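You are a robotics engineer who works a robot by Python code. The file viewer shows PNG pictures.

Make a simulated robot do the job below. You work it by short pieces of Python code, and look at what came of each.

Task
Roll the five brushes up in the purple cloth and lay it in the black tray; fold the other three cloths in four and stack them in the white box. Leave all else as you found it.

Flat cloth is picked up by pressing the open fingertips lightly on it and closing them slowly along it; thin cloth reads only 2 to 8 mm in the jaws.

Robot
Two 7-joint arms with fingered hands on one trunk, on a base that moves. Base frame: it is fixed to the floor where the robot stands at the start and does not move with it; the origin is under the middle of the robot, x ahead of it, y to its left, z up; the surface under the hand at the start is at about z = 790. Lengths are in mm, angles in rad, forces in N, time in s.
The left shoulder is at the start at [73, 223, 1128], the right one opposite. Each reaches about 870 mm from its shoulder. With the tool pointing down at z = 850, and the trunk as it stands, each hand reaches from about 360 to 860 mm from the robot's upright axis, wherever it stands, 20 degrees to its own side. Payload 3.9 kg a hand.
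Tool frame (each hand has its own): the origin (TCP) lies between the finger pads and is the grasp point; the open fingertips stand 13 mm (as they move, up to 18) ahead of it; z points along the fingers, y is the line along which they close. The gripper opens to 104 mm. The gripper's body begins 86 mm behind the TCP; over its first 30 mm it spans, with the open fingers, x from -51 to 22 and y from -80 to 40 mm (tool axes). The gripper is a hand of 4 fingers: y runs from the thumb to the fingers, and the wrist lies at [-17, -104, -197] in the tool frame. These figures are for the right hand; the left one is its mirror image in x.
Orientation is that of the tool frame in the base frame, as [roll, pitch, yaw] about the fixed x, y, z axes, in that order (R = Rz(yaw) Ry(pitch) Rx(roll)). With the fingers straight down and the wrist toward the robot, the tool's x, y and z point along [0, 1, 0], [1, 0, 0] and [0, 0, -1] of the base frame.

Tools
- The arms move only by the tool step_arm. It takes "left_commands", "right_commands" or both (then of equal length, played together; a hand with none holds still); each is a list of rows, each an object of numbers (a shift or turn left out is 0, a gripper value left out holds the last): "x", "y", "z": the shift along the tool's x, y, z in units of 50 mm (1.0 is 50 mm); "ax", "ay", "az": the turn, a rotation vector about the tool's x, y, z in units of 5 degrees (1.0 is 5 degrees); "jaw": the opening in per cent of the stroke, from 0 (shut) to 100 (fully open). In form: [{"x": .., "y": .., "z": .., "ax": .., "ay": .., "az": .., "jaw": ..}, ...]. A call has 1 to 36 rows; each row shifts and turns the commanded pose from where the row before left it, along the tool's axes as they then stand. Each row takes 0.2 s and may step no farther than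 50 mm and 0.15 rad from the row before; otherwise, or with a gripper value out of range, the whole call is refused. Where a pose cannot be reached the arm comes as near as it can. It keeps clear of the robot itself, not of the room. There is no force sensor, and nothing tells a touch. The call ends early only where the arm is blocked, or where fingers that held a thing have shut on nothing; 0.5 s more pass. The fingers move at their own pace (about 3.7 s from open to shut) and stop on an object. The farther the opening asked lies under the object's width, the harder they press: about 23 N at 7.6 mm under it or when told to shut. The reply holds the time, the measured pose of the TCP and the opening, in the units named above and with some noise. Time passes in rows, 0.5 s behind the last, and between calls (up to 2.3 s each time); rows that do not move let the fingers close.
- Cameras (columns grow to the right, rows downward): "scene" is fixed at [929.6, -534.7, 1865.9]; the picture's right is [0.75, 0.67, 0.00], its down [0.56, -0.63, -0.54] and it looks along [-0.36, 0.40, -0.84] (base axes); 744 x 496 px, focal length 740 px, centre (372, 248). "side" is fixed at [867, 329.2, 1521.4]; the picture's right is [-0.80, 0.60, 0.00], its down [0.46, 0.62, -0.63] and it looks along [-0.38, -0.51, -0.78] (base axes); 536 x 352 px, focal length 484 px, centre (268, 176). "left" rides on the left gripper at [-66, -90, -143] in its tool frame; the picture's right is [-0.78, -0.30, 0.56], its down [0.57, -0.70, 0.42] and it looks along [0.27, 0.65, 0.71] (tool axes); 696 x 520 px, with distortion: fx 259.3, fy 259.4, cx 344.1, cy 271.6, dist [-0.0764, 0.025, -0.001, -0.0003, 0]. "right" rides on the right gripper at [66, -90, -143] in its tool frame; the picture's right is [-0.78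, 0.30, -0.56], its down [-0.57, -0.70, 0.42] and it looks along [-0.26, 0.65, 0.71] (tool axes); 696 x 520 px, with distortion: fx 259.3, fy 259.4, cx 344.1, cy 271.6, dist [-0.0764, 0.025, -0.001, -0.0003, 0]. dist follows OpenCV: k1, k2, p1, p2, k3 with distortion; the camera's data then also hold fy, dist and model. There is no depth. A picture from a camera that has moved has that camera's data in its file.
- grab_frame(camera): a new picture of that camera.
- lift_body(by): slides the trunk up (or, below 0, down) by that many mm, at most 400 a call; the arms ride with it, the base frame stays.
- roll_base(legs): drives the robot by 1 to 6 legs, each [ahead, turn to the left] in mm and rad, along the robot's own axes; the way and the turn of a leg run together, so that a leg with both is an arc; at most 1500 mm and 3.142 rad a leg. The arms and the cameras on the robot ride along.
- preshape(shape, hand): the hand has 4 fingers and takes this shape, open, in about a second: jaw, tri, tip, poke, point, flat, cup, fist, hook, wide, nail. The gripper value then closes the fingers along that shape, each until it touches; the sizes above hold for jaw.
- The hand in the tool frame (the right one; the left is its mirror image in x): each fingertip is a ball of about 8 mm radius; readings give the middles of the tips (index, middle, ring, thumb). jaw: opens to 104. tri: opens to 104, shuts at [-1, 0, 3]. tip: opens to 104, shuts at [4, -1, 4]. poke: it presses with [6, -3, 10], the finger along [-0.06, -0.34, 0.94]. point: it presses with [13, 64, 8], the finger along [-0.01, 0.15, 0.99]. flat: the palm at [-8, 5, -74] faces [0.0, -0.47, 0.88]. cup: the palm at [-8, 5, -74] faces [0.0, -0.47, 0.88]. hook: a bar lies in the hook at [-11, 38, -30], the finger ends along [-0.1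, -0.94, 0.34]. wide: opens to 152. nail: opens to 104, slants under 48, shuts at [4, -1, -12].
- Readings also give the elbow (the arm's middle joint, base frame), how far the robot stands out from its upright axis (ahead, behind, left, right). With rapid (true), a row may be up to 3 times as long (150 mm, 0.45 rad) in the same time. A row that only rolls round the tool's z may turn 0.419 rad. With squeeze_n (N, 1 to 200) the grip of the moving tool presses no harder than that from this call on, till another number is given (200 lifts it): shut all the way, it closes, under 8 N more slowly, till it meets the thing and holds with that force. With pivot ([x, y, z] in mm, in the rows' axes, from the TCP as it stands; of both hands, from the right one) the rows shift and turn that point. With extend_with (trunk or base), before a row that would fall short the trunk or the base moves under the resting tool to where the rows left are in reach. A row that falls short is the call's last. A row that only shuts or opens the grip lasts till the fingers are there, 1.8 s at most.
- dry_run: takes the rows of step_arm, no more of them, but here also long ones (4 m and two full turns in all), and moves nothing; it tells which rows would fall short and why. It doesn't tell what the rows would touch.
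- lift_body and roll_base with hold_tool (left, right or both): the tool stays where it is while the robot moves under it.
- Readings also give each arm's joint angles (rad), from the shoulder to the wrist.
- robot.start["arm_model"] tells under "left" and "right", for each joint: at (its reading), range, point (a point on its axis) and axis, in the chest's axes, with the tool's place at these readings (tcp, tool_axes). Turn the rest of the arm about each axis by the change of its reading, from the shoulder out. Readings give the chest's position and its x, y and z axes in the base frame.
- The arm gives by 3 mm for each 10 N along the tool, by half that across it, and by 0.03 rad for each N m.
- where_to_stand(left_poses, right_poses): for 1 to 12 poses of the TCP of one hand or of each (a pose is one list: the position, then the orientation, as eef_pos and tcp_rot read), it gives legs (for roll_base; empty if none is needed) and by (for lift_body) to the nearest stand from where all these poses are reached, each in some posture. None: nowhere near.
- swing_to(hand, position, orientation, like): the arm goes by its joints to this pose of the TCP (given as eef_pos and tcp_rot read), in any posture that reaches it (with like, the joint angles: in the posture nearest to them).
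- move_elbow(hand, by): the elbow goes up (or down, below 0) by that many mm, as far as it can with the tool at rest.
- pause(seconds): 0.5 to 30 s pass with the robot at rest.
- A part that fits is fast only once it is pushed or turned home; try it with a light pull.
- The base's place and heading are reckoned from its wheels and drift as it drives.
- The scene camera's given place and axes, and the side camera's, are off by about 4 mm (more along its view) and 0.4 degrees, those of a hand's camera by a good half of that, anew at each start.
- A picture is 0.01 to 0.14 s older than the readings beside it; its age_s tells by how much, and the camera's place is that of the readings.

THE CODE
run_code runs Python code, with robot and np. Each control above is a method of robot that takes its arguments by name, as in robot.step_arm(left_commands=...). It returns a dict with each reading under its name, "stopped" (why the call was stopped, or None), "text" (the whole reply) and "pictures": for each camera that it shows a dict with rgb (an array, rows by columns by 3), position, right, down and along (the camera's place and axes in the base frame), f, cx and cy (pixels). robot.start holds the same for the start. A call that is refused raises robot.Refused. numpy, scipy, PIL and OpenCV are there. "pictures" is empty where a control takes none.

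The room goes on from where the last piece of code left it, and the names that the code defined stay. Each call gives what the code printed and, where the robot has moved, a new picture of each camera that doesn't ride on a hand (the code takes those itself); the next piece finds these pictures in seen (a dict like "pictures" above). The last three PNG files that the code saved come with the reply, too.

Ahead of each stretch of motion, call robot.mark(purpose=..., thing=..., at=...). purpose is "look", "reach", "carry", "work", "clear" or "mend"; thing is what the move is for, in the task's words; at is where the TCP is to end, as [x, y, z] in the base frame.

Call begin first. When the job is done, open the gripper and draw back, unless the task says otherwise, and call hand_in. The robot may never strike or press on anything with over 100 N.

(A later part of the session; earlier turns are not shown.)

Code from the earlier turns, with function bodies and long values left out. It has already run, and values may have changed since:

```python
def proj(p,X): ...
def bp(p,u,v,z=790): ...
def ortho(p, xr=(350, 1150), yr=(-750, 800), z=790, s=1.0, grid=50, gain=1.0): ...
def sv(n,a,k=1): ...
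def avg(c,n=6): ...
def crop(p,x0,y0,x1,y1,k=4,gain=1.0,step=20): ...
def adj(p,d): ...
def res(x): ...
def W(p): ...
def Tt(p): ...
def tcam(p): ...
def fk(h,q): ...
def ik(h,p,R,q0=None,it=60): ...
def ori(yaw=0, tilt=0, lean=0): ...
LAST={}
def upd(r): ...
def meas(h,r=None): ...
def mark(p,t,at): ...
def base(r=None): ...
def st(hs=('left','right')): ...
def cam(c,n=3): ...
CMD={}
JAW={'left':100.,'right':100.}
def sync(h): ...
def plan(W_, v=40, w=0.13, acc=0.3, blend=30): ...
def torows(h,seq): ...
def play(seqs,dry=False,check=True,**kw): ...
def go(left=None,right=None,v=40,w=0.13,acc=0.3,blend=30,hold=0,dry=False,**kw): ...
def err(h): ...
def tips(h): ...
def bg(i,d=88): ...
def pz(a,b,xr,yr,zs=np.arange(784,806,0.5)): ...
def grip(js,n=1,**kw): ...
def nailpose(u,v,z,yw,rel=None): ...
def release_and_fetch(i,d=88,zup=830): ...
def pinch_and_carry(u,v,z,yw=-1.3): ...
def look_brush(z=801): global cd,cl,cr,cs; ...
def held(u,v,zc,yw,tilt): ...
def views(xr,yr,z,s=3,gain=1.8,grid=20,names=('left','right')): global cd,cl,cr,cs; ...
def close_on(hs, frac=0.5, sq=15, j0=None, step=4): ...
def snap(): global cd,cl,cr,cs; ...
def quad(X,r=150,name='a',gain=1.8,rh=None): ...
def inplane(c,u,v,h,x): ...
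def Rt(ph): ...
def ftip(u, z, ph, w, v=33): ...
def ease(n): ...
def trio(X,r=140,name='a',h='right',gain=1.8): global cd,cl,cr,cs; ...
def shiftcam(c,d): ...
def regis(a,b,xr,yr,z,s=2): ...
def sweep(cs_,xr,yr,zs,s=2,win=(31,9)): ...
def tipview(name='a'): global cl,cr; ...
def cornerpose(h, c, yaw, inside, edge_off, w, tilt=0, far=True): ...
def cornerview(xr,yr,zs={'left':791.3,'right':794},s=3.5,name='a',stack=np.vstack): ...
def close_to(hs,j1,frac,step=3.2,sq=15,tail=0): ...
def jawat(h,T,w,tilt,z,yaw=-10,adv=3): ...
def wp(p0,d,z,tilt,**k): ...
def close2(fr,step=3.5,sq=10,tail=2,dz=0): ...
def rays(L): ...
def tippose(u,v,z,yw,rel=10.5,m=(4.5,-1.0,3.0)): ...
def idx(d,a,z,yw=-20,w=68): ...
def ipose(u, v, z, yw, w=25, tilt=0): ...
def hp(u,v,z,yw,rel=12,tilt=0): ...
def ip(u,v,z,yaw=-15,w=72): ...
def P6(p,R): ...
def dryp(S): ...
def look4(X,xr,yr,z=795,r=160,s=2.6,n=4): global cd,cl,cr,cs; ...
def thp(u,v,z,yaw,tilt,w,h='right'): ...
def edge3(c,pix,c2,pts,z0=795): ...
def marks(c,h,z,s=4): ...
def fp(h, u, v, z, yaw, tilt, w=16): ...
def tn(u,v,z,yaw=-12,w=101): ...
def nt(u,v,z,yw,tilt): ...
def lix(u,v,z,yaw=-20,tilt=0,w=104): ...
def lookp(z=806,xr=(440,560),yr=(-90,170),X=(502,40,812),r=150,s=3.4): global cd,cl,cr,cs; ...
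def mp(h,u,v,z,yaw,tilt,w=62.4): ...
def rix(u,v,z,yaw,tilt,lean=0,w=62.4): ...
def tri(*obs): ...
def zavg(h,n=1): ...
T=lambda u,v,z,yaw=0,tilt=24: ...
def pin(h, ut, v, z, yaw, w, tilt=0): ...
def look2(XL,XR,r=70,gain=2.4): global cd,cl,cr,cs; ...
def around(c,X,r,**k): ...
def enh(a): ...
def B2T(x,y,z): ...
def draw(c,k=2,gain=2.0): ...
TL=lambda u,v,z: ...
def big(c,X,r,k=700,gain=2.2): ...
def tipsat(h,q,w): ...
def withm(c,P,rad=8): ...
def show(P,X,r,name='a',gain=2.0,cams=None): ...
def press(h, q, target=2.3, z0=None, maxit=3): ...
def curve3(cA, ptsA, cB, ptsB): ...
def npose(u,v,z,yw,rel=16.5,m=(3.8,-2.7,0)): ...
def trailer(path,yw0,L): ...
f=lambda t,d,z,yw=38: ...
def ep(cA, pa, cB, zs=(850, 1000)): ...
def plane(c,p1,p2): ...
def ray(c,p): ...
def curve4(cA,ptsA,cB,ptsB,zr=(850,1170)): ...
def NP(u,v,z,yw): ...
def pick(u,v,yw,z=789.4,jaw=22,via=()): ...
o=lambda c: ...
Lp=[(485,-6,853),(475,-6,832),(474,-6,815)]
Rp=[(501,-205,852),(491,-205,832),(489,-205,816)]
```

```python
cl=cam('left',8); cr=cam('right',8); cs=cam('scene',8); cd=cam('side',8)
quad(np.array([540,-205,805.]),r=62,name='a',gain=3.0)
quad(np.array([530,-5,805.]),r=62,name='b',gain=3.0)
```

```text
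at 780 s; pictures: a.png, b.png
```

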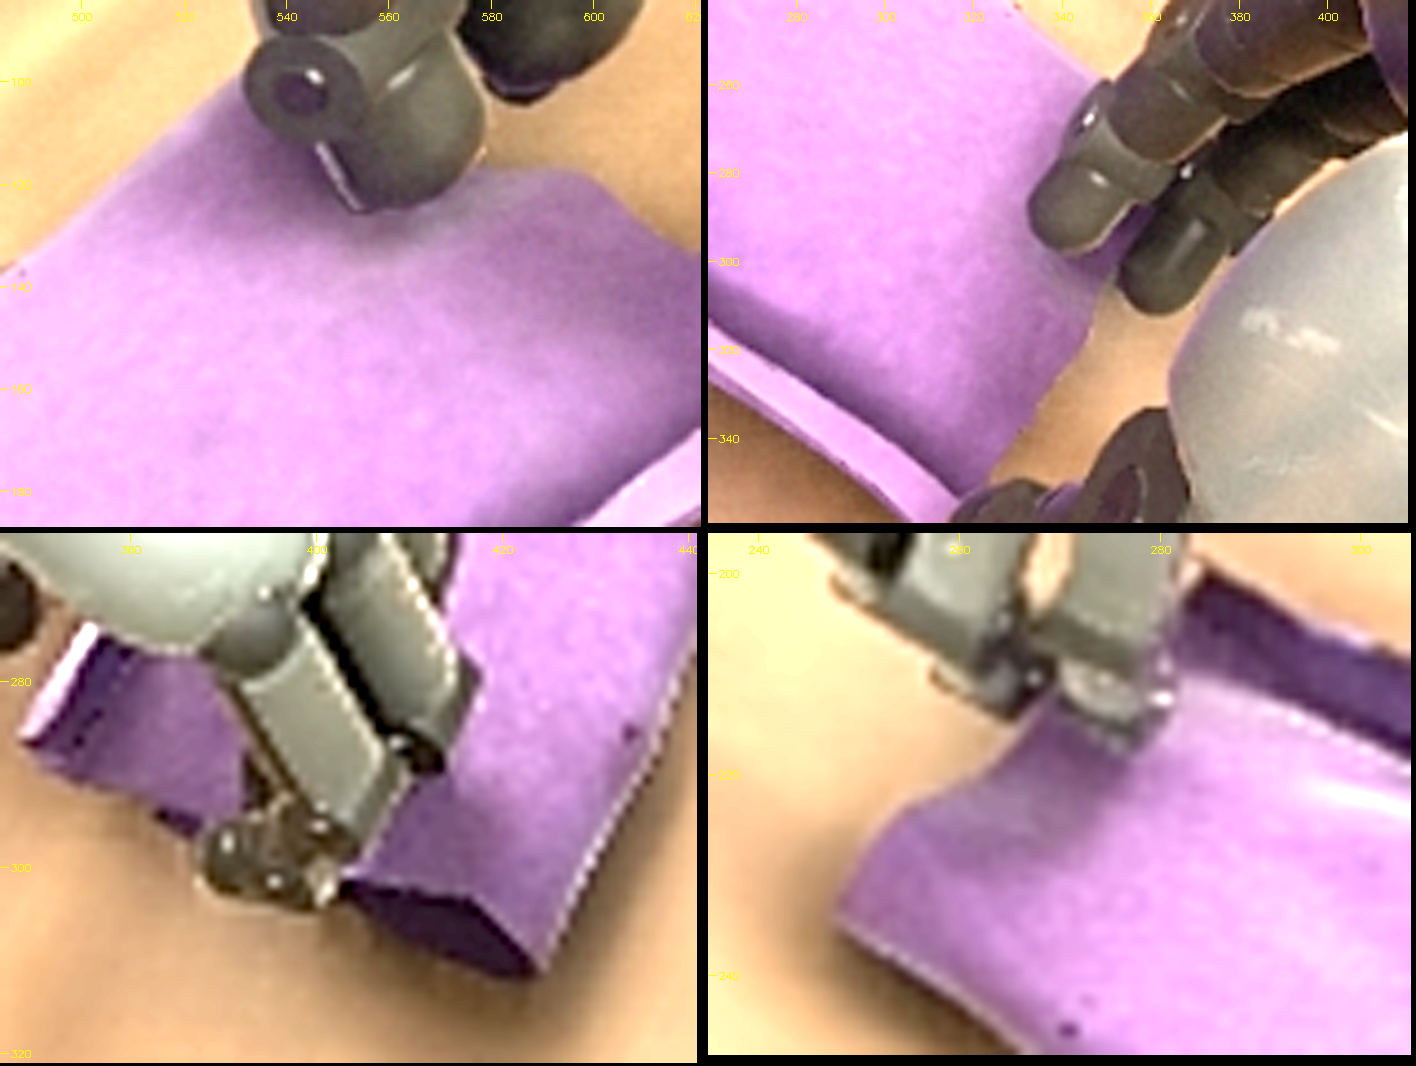

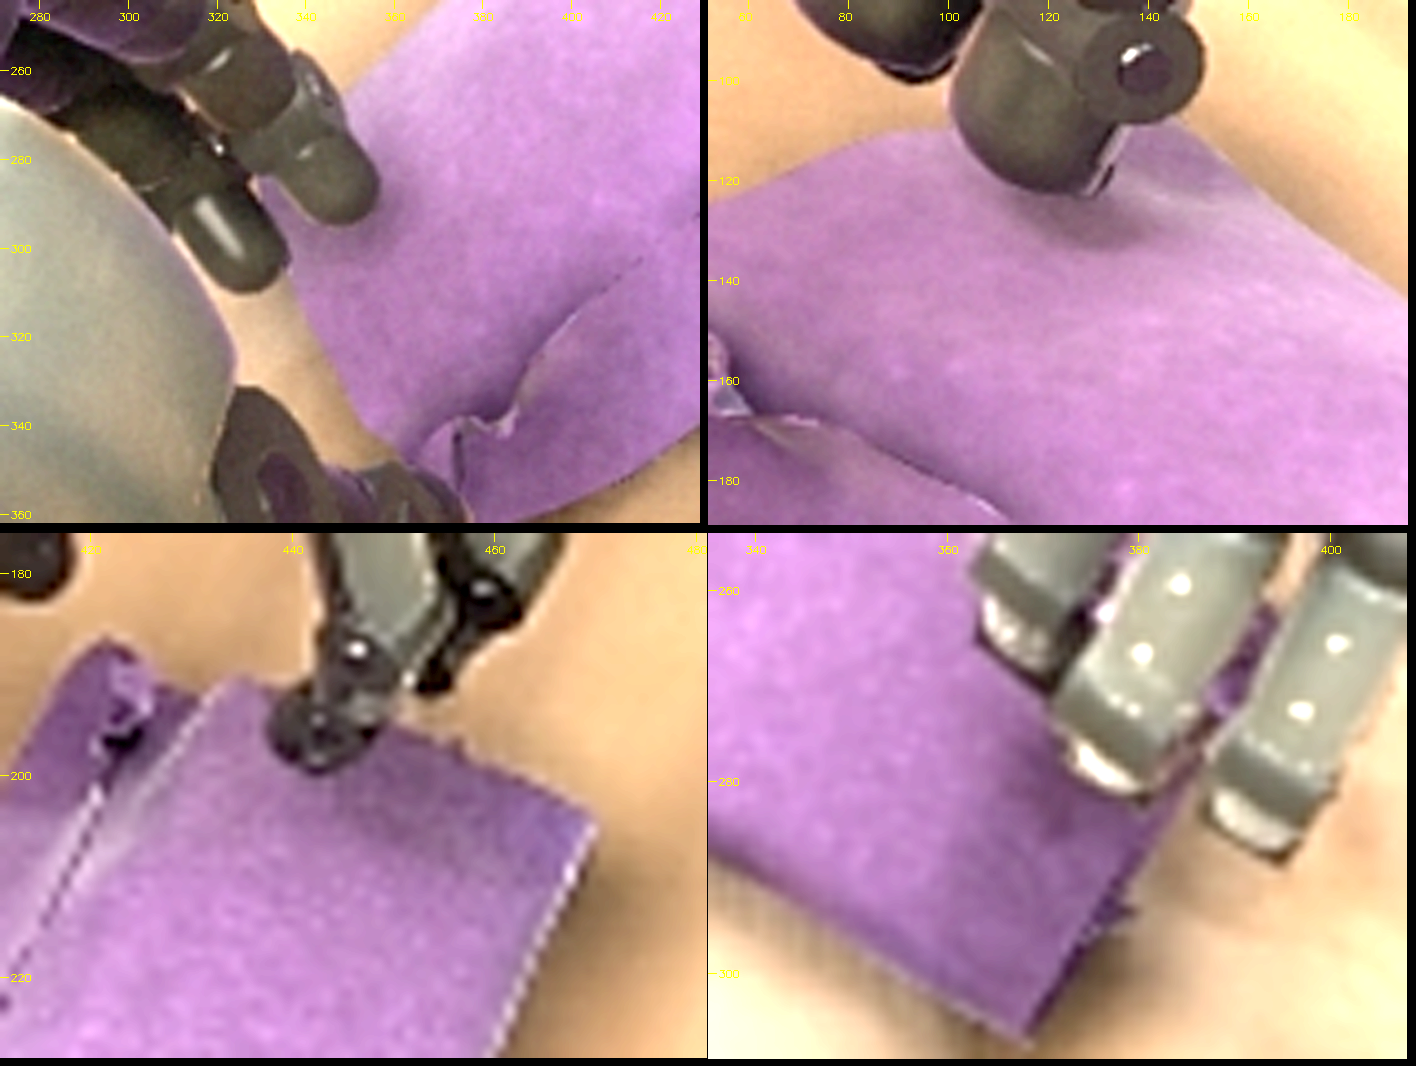

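```python
qL=pin('left',501,-9,806.0,3,45.8,tilt=0.6); qR=pin('right',513,-200,808.0,-3,45.8,tilt=0.6)
print(tipsat('left',qL,45.8).round(1)); print(tipsat('right',qR,45.8).round(1))
mark('reach','both ends of the purple roll',qR['p'])
go(left=[dict(p=qL['p']+[-3,0,27],R=qL['R'],jaw=44),dict(p=qL['p']+[0,0,16],v=10),dict(p=qL['p'],v=6)],right=[dict(p=qR['p']+[-3,0,26],R=qR['R'],jaw=44),dict(p=qR['p']+[0,0,16]),dict(p=qR['p'])],v=16,blend=8)
print(zavg('left'),zavg('right'))
cl=cam('left',4); cr=cam('right',4); cs=cam('scene',4); cd=cam('side',4)
show([],(532,-8,802),62,'a',gain=2.6); show([],(544,-201,802),62,'b',gain=2.6); st()
```

```text
[[563.3 -14.9 802.3]
 [562.7   5.2 802.1]
 [561.5  26.4 806.3]
 [501.   -9.  802.7]]
[[ 575.3 -194.1  804.3]
 [ 574.7 -214.2  804.1]
 [ 573.5 -235.4  808.3]
 [ 513.  -200.   804.7]]
[ 1.90570578 -0.49930546  2.1       ] [-0.54688429 -1.34801414 -0.1       ]
left [534.3  -7.9 808.1] rot [ 0.  -0.7  3.2] w 44.2 jaw q [ 0.18  0.35 -1.08  1.84 -0.3  -1.37  1.25]
right [ 543.8 -203.   807.9] rot [ 0.2 -0.8 -3. ] w 43.3 jaw q [ 0.53  1.23 -1.46  2.12 -0.04 -1.    1.76]
t 782.4 base [ 98.361 -12.601   0.019] chest z 1258.7 stopped None
at 782 s; pictures: scene, side, a.png, b.png
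```

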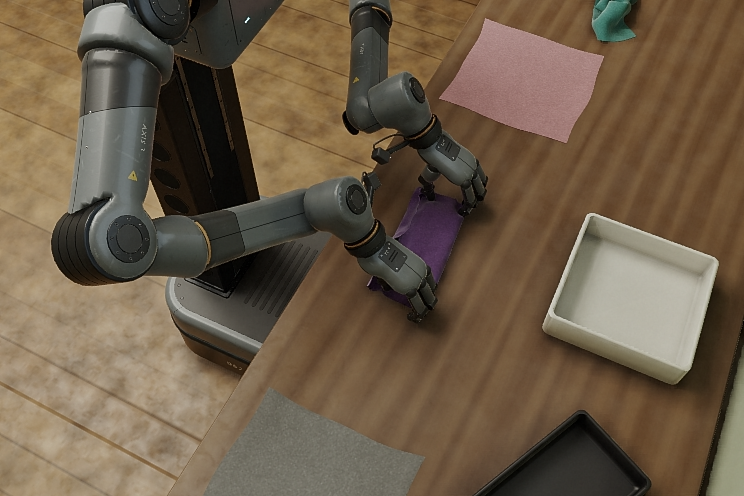

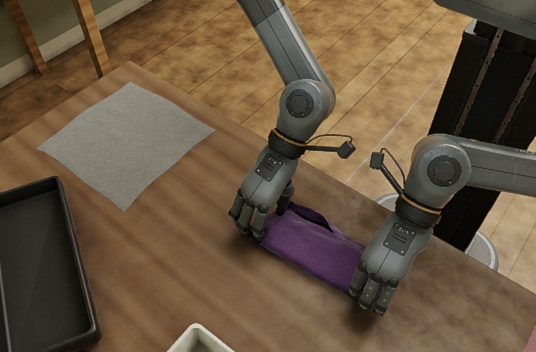

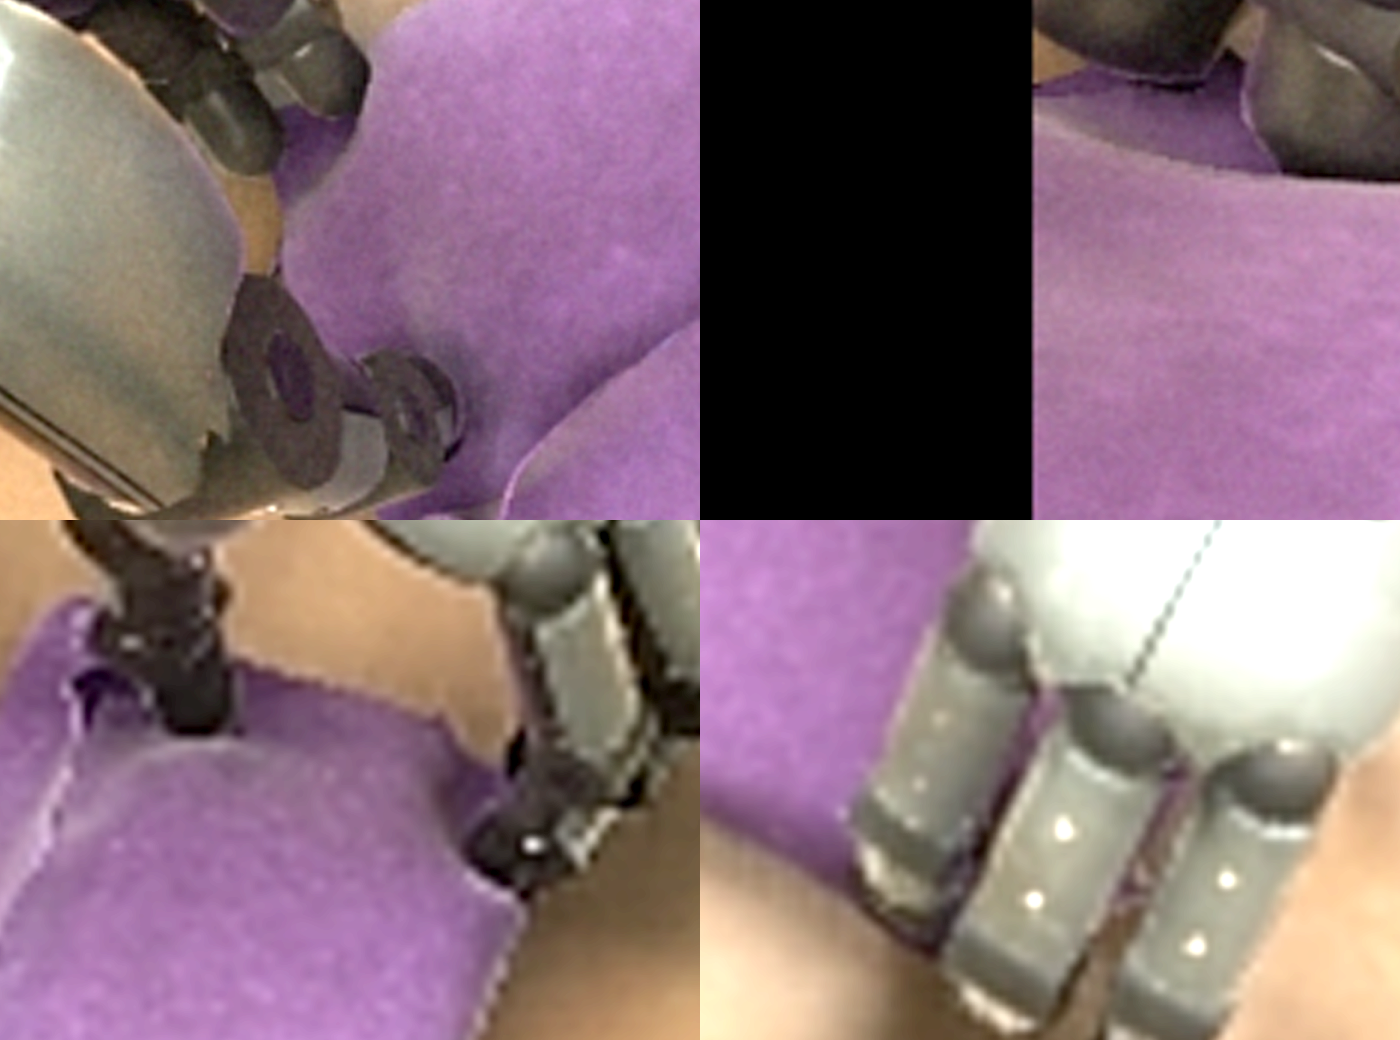

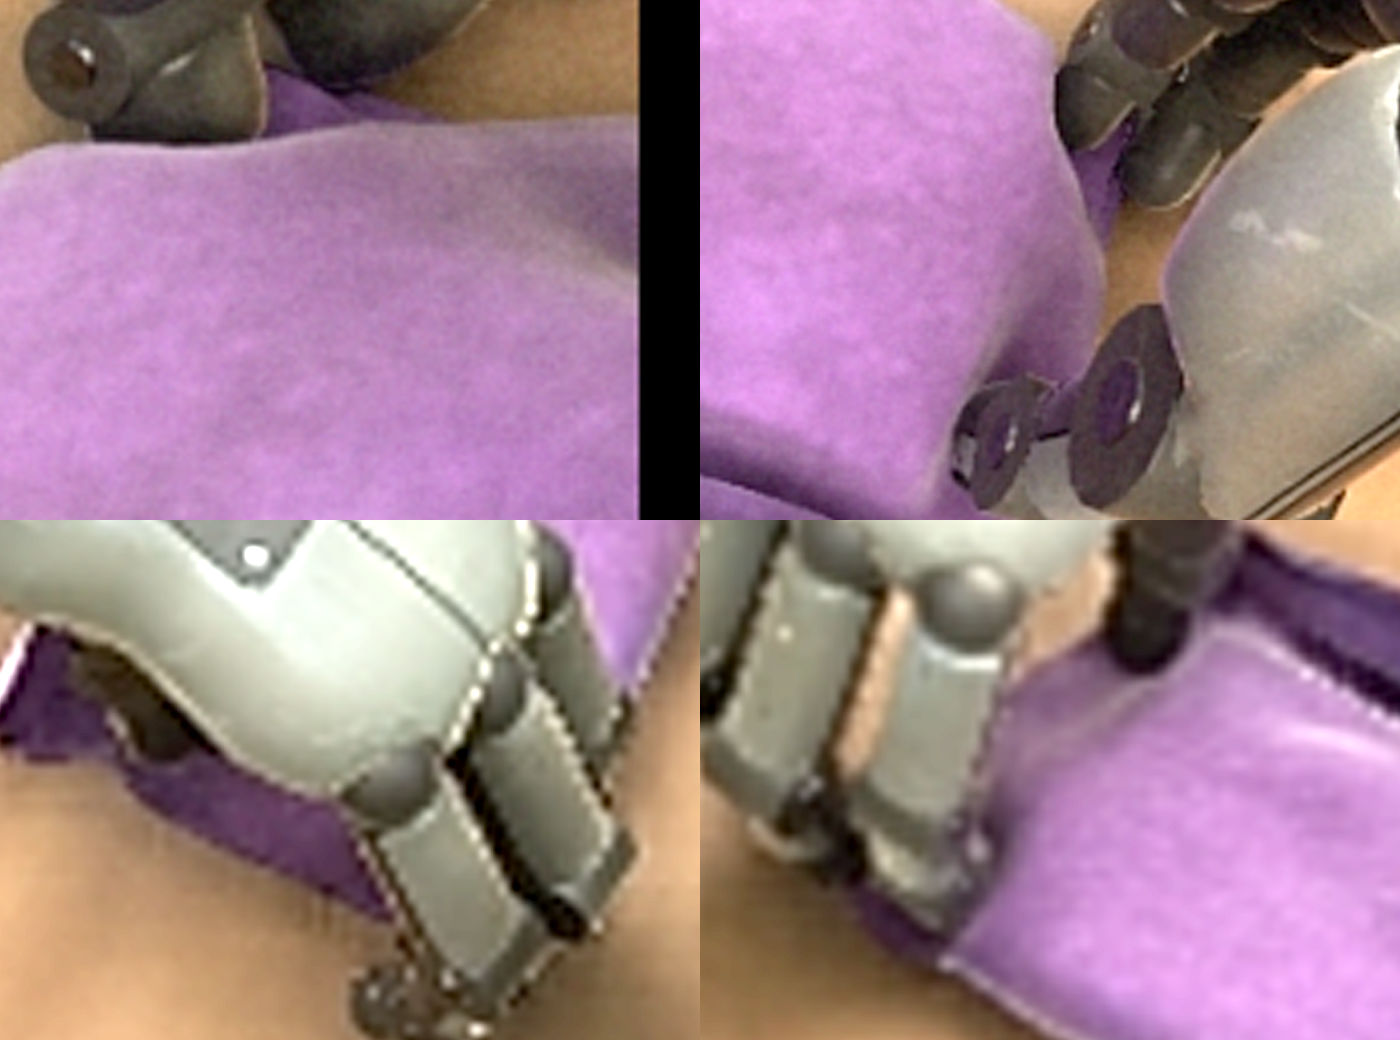

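```python
mark('work','gather both ends of the purple roll',CMD['right'][0])
go(left=[dict(p=CMD['left'][0]-[0,0,2.6])],right=[dict(p=CMD['right'][0]-[0,0,2.8])],v=5)
print(zavg('left'),zavg('right'))
S={}
for h in ('left','right'):
    p,R=CMD[h]; S[h]=[(p,R,j) for j in (40.8,37.6,34.4,31.2,28,24.8,21.6)]
play(S,squeeze_n=16)
print(zavg('left'),zavg('right'))
cl=cam('left',4); cr=cam('right',4); cs=cam('scene',4); cd=cam('side',4)
show([],(532,-8,802),62,'a',gain=2.6); show([],(544,-201,802),62,'b',gain=2.6); st()
```

```text
[ 1.86202465 -0.28000667  2.2       ] [-0.42404125 -1.27794571  1.4       ]
[ 2.09861727 -0.55208007  2.2       ] [-0.38036012 -1.4972445   0.4       ]
left [534.5  -7.9 805.6] rot [ 0.  -0.7  3.2] w 20.5 jaw q [ 0.18  0.35 -1.09  1.83 -0.3  -1.36  1.25]
right [ 544.  -203.1  805.6] rot [ 0.2 -0.8 -3. ] w 17.8 jaw q [ 0.53  1.22 -1.46  2.12 -0.05 -1.    1.77]
t 785.4 base [ 98.361 -12.601   0.019] chest z 1258.6 stopped None
at 786 s; pictures: scene, side, a.png, b.png
```

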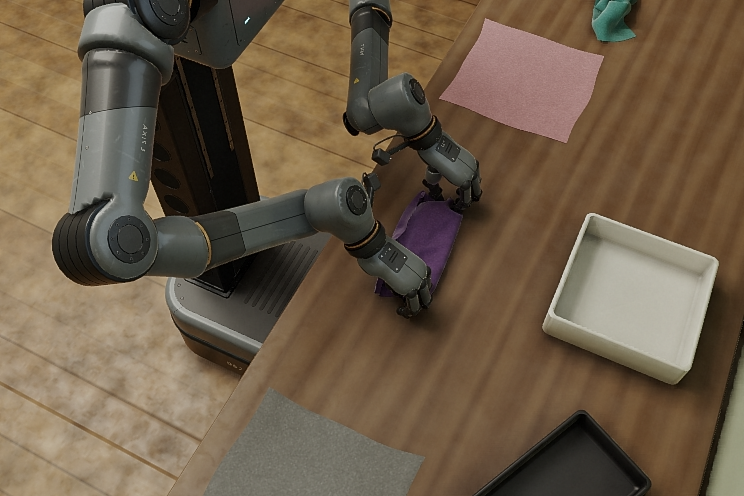

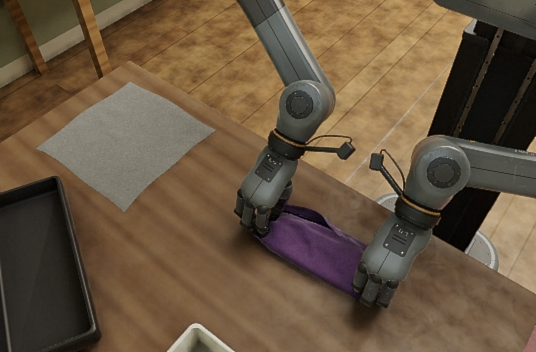

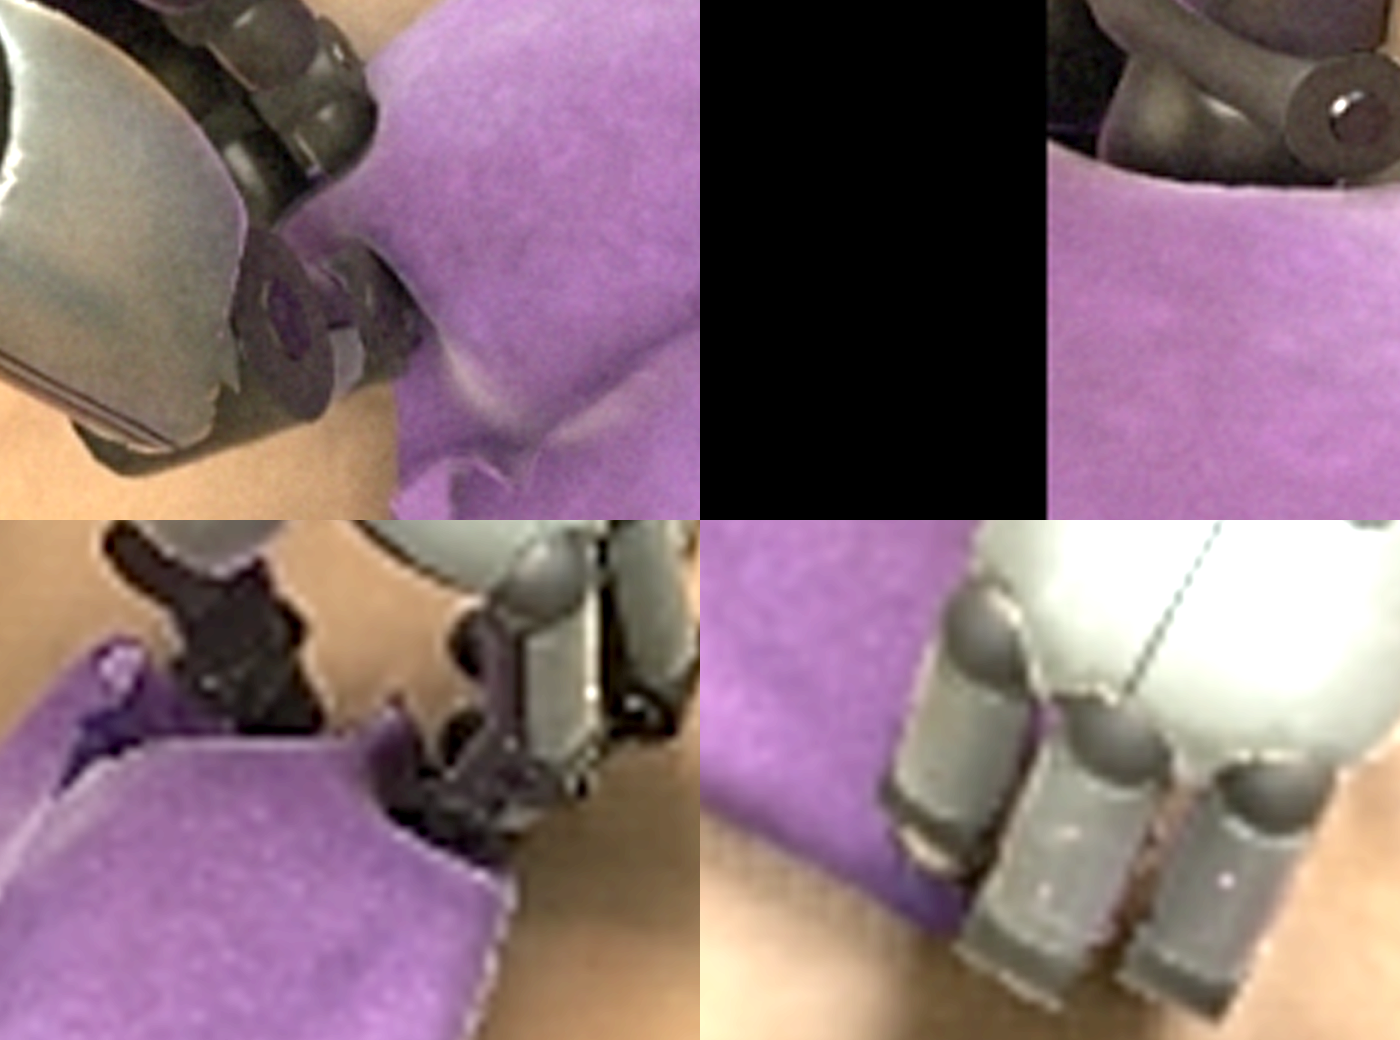

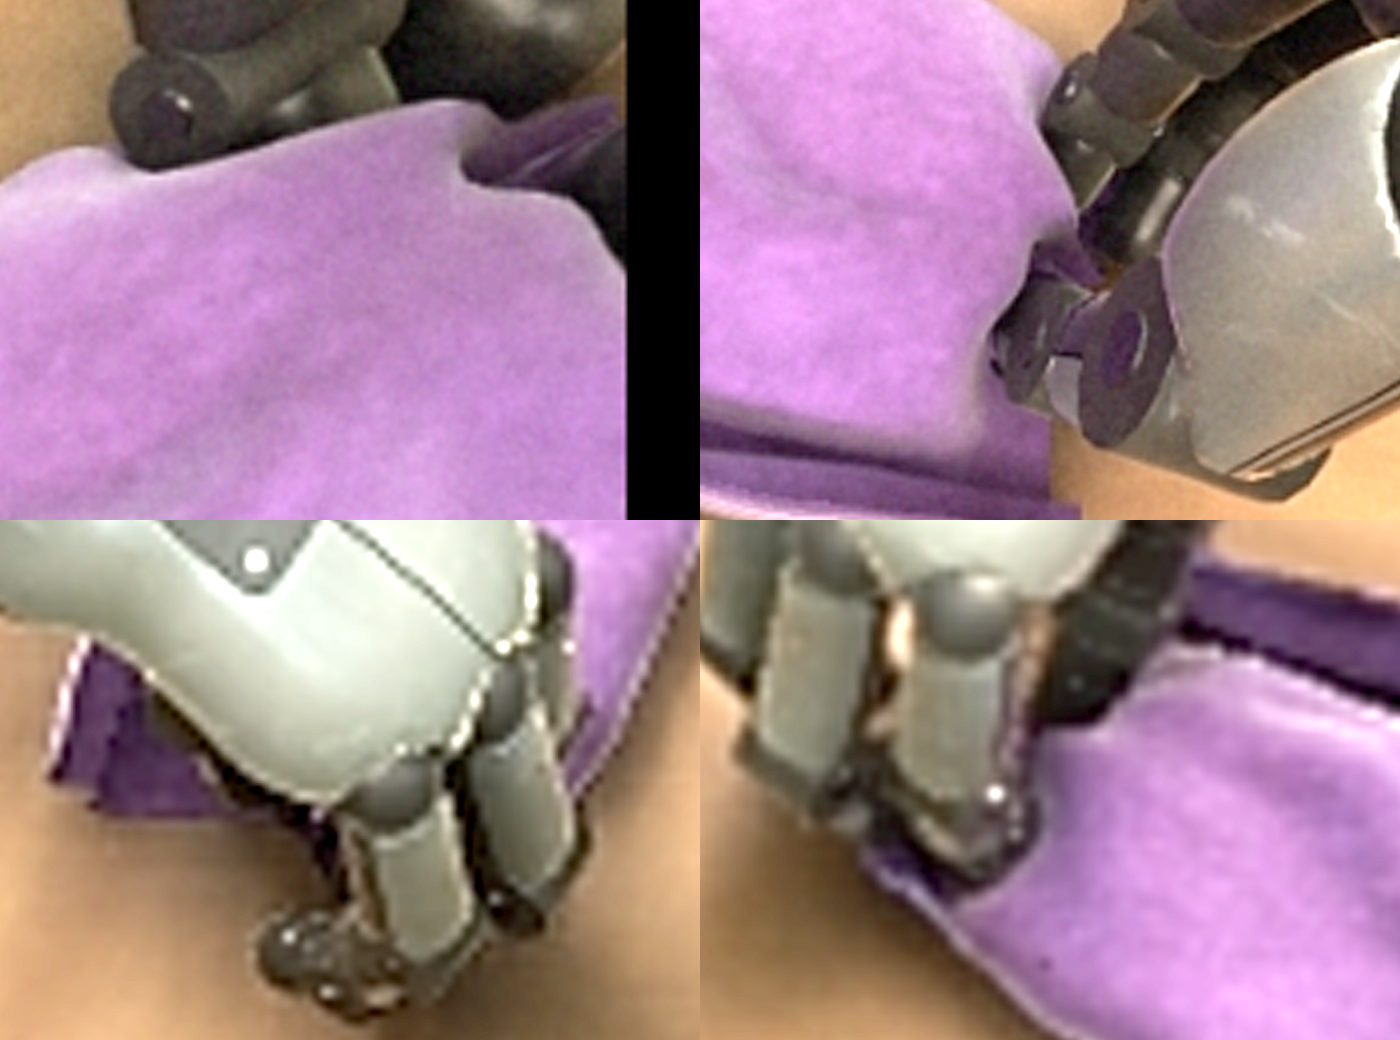

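```python
S={}
for h in ('left','right'):
    p,R=CMD[h]; p=p-[0,0,2.2]; S[h]=[(p,R,21.6),(p,R,18.4),(p,R,15.2),(p,R,12),(p,R,0),(p,R,0),(p,R,0)]
play(S,squeeze_n=20)
print(zavg('left'),zavg('right'))
cl=cam('left',4); cr=cam('right',4); cs=cam('scene',4); cd=cam('side',4)
show([],(532,-8,802),62,'a',gain=2.6); show([],(544,-201,802),62,'b',gain=2.6); st(); print(LAST['left_fingertips'],LAST['right_fingertips'])
```

```text
[ 1.44981438 -0.27091319  2.6       ] [-0.46772238 -1.05864692  1.5       ]
left [533.8  -7.6 803.8] rot [ 0.  -0.7  3.2] w 9.9 jaw q [ 0.18  0.35 -1.09  1.83 -0.3  -1.35  1.25]
right [ 543.9 -202.7  804.5] rot [ 0.2 -0.9 -3. ] w 7.9 jaw q [ 0.52  1.22 -1.46  2.11 -0.05 -0.99  1.77]
t 791.1 base [ 98.361 -12.601   0.019] chest z 1258.6 stopped None
[[-8.4, 11.9, 3.4], [10.9, 12.3, 2.8], [29.6, 8.7, 0.3], [0.5, -4.2, -0.2]] [[7.7, 10.8, 3.8], [-11.0, 8.0, 0.9], [-29.5, 8.4, -0.2], [-1.4, -2.0, -1.3]]
at 791 s; pictures: scene, side, a.png, b.png
```

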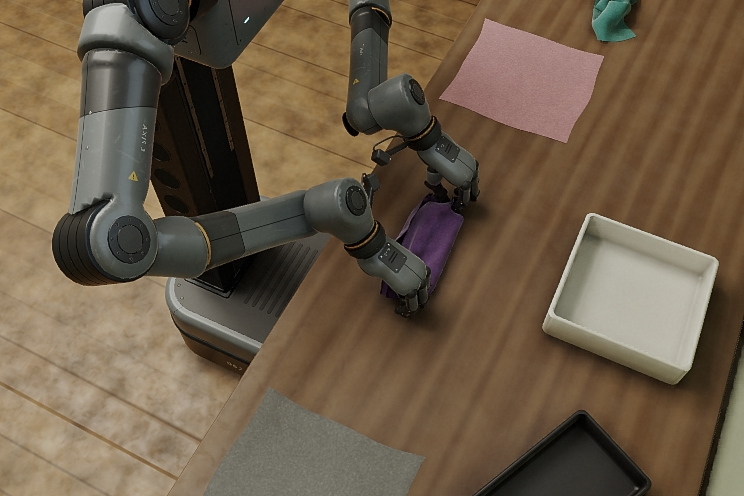

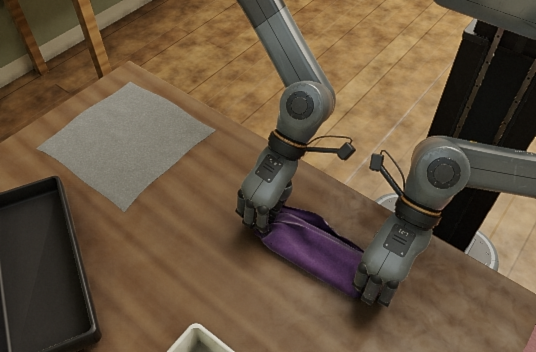

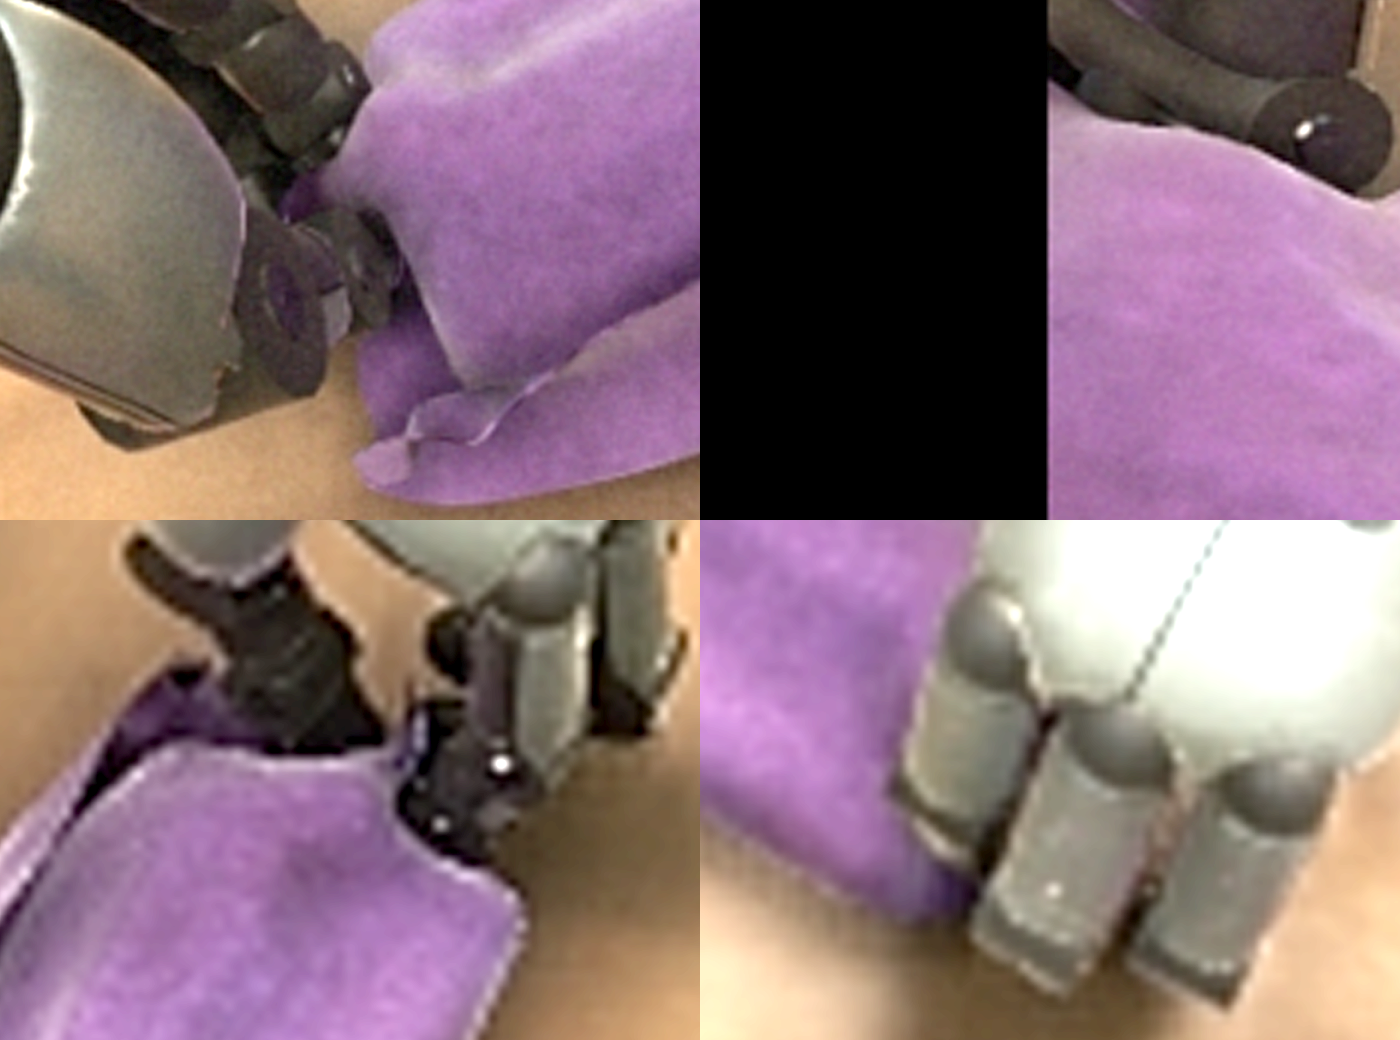

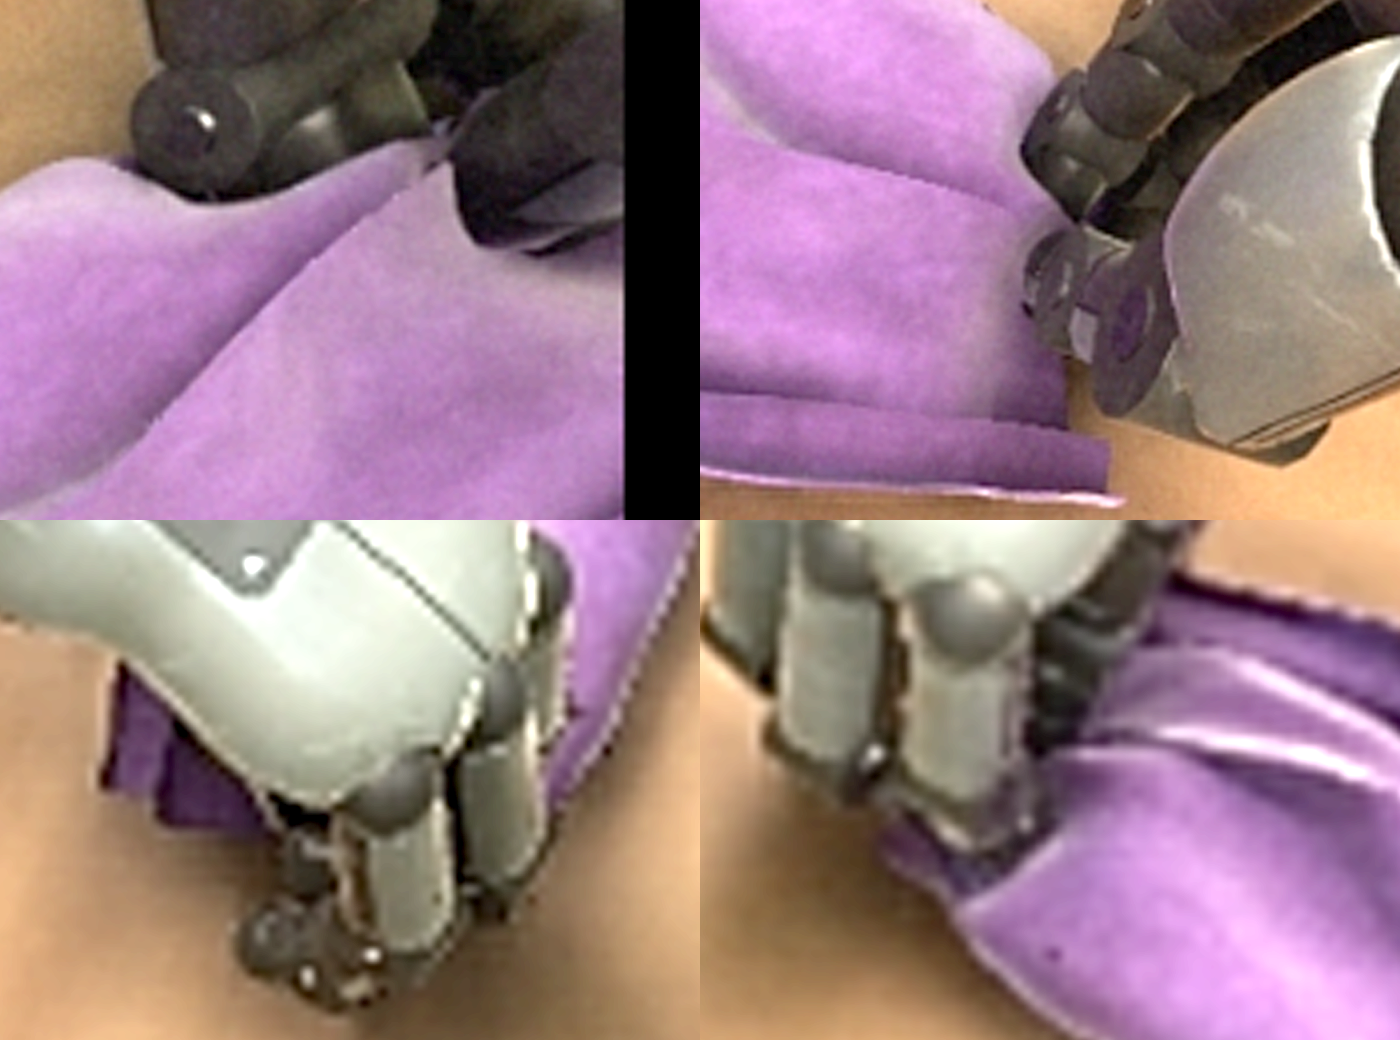

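```python
mark('carry','purple roll',CMD['right'][0]+[0,0,28])
go(left=[dict(p=CMD['left'][0]+[0,-1.5,28])],right=[dict(p=CMD['right'][0]+[0,1.5,27])],v=6)
st(); print(LAST['left_fingertips'],LAST['right_fingertips'])
lookp(z=820,xr=(450,620),yr=(-250,30),X=(535,-105,820),r=140,s=2.4)
```

```text
left [533.9  -9.2 830.5] rot [ 0.  -0.7  3.2] w 9.7 jaw q [ 0.19  0.35 -1.07  1.9  -0.29 -1.42  1.21]
right [ 543.7 -201.   829.8] rot [ 0.2 -0.8 -3. ] w 5.9 jaw q [ 0.54  1.26 -1.44  2.19 -0.   -1.03  1.74]
t 793.2 base [ 98.361 -12.601   0.019] chest z 1258.8 stopped None
[[-8.4, 11.9, 3.4], [10.9, 12.3, 2.8], [29.8, 7.6, 0.1], [0.5, -4.2, -0.2]] [[7.7, 10.8, 3.8], [-11.6, 5.8, 1.9], [-30.5, 6.1, 0.2], [-1.4, -2.0, -1.3]]
at 793 s; pictures: scene, side, b.png, c.png
```

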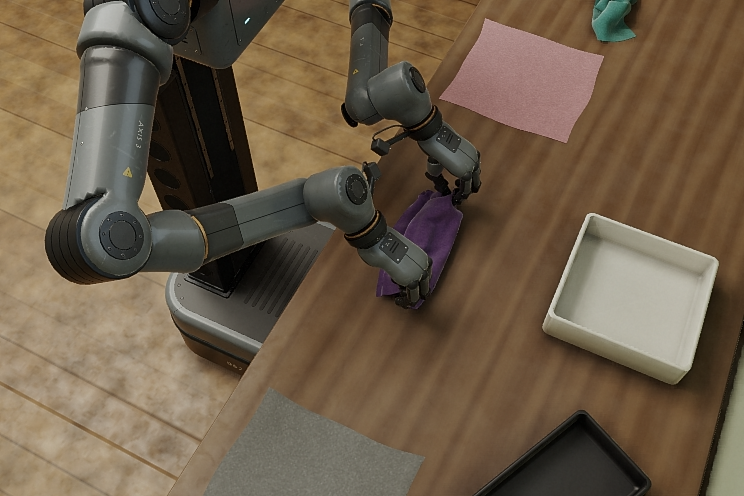

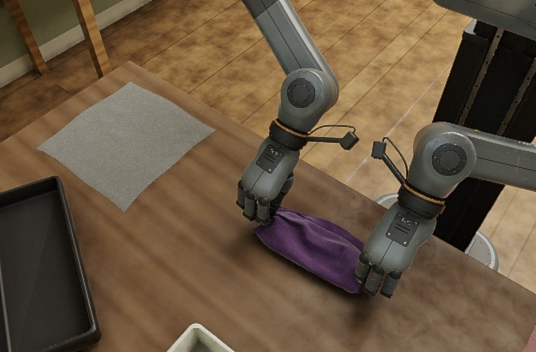

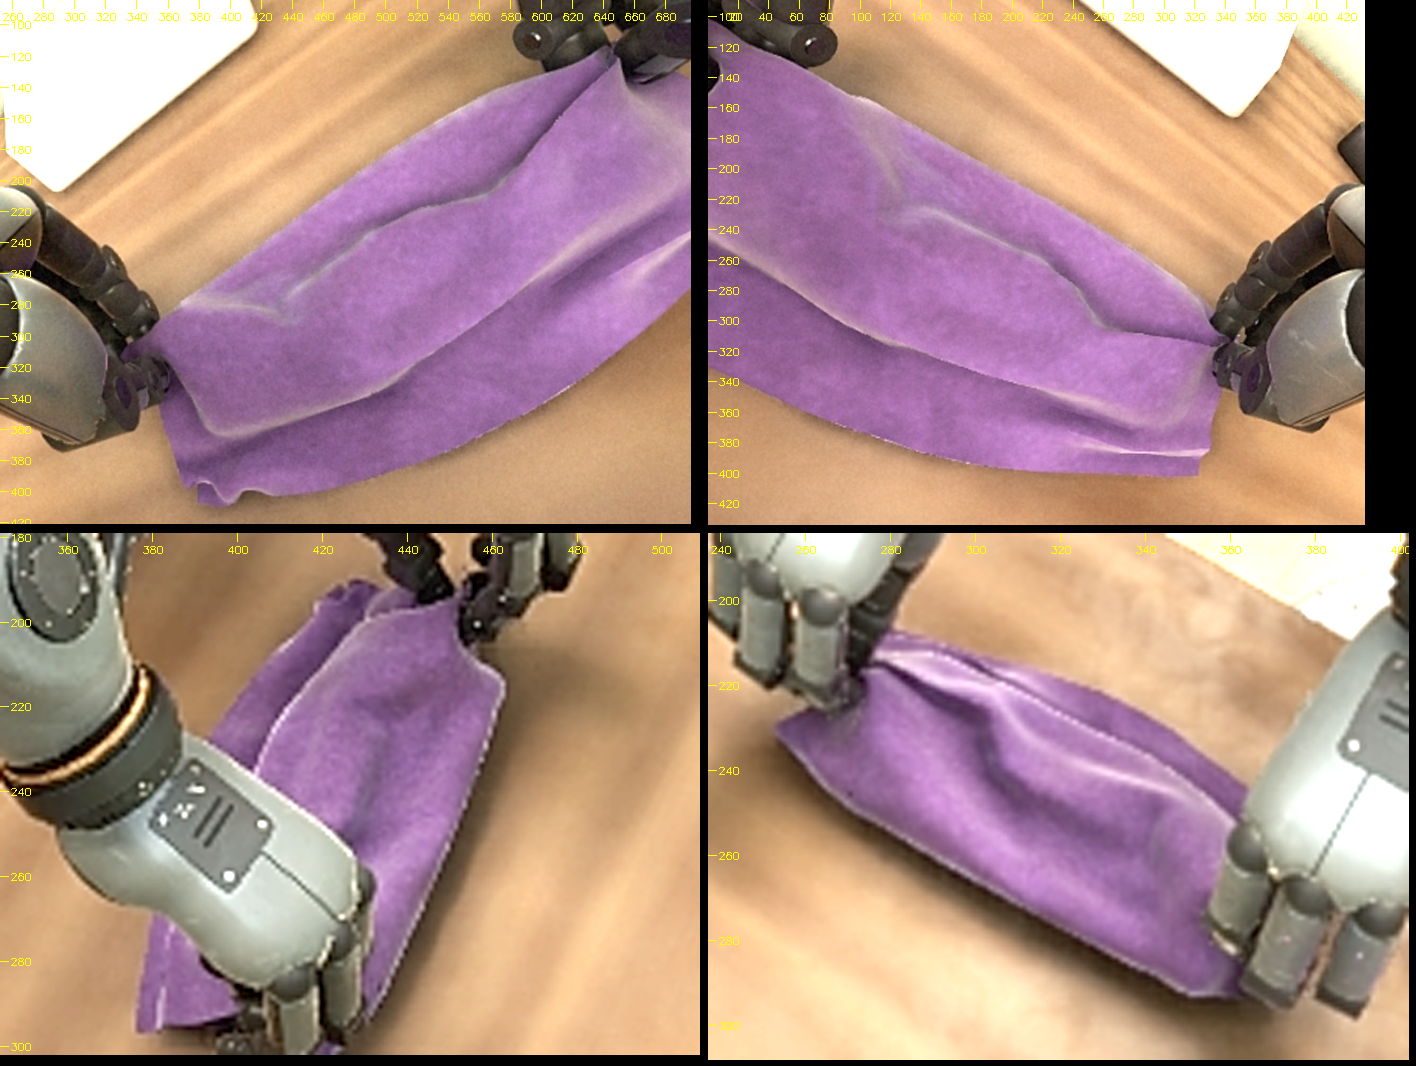

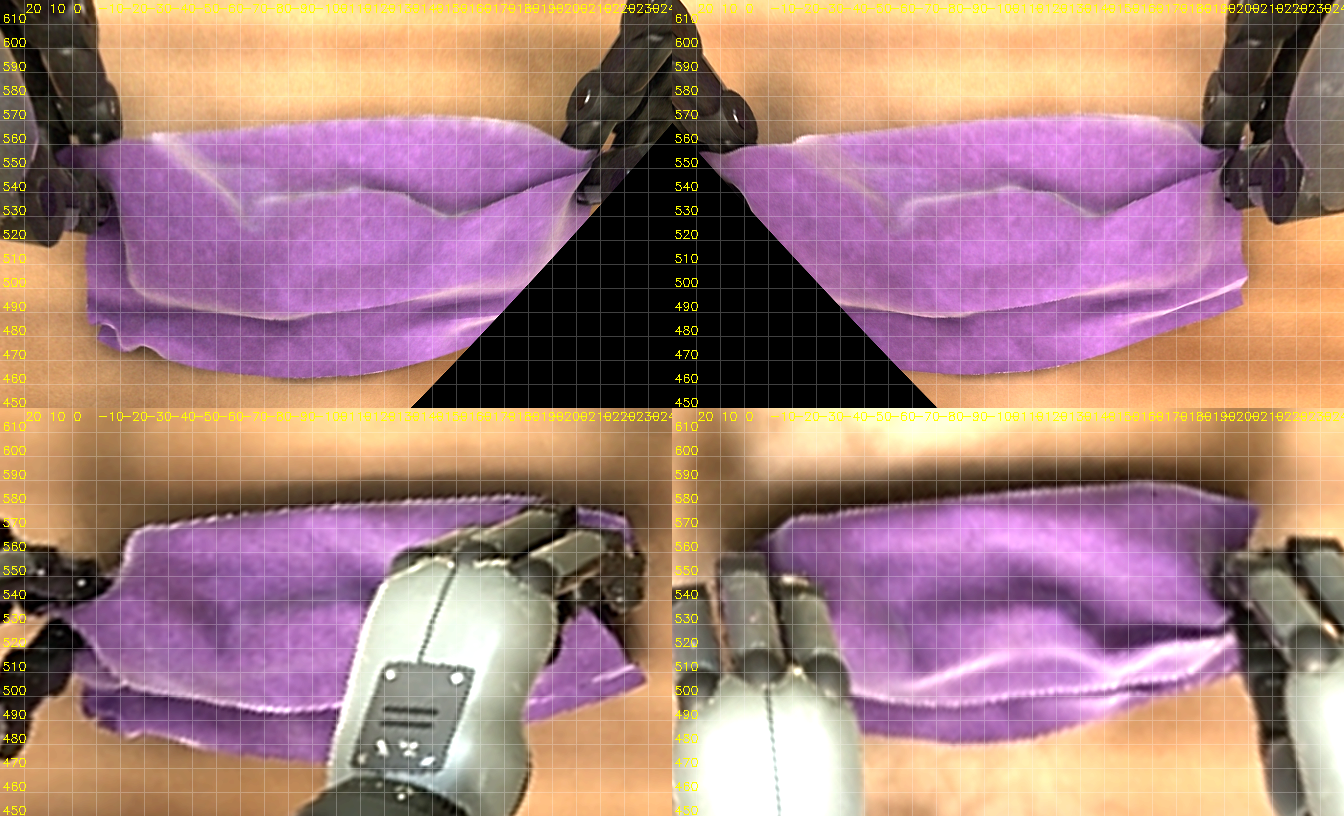

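```python
OLD=dict(cl=cl,cr=cr,cs=cs,cd=cd)
mark('carry','purple roll',CMD['right'][0]+[0,0,22])
go(left=[dict(p=CMD['left'][0]+[0,-1,21])],right=[dict(p=CMD['right'][0]+[0,1,23])],v=6)
st(); print(LAST['left_fingertips'],LAST['right_fingertips'])
lookp(z=820,xr=(450,620),yr=(-250,30),X=(535,-105,820),r=140,s=2.4)
```

```text
left [533.8  -9.9 852.3] rot [ 0.  -0.7  3.2] w 9.7 jaw q [ 0.2   0.34 -1.05  1.95 -0.27 -1.48  1.18]
right [ 544.2 -200.2  853.2] rot [ 0.2 -0.8 -3. ] w 5.9 jaw q [ 0.56  1.31 -1.41  2.26  0.05 -1.06  1.71]
t 794.5 base [ 98.361 -12.601   0.019] chest z 1258.8 stopped None
[[-8.4, 11.9, 3.4], [10.9, 12.3, 2.8], [29.8, 7.6, 0.1], [0.5, -4.2, -0.2]] [[7.7, 10.8, 3.8], [-11.6, 5.8, 1.9], [-30.5, 6.1, 0.2], [-1.4, -2.0, -1.3]]
at 795 s; pictures: scene, side, b.png, c.png
```

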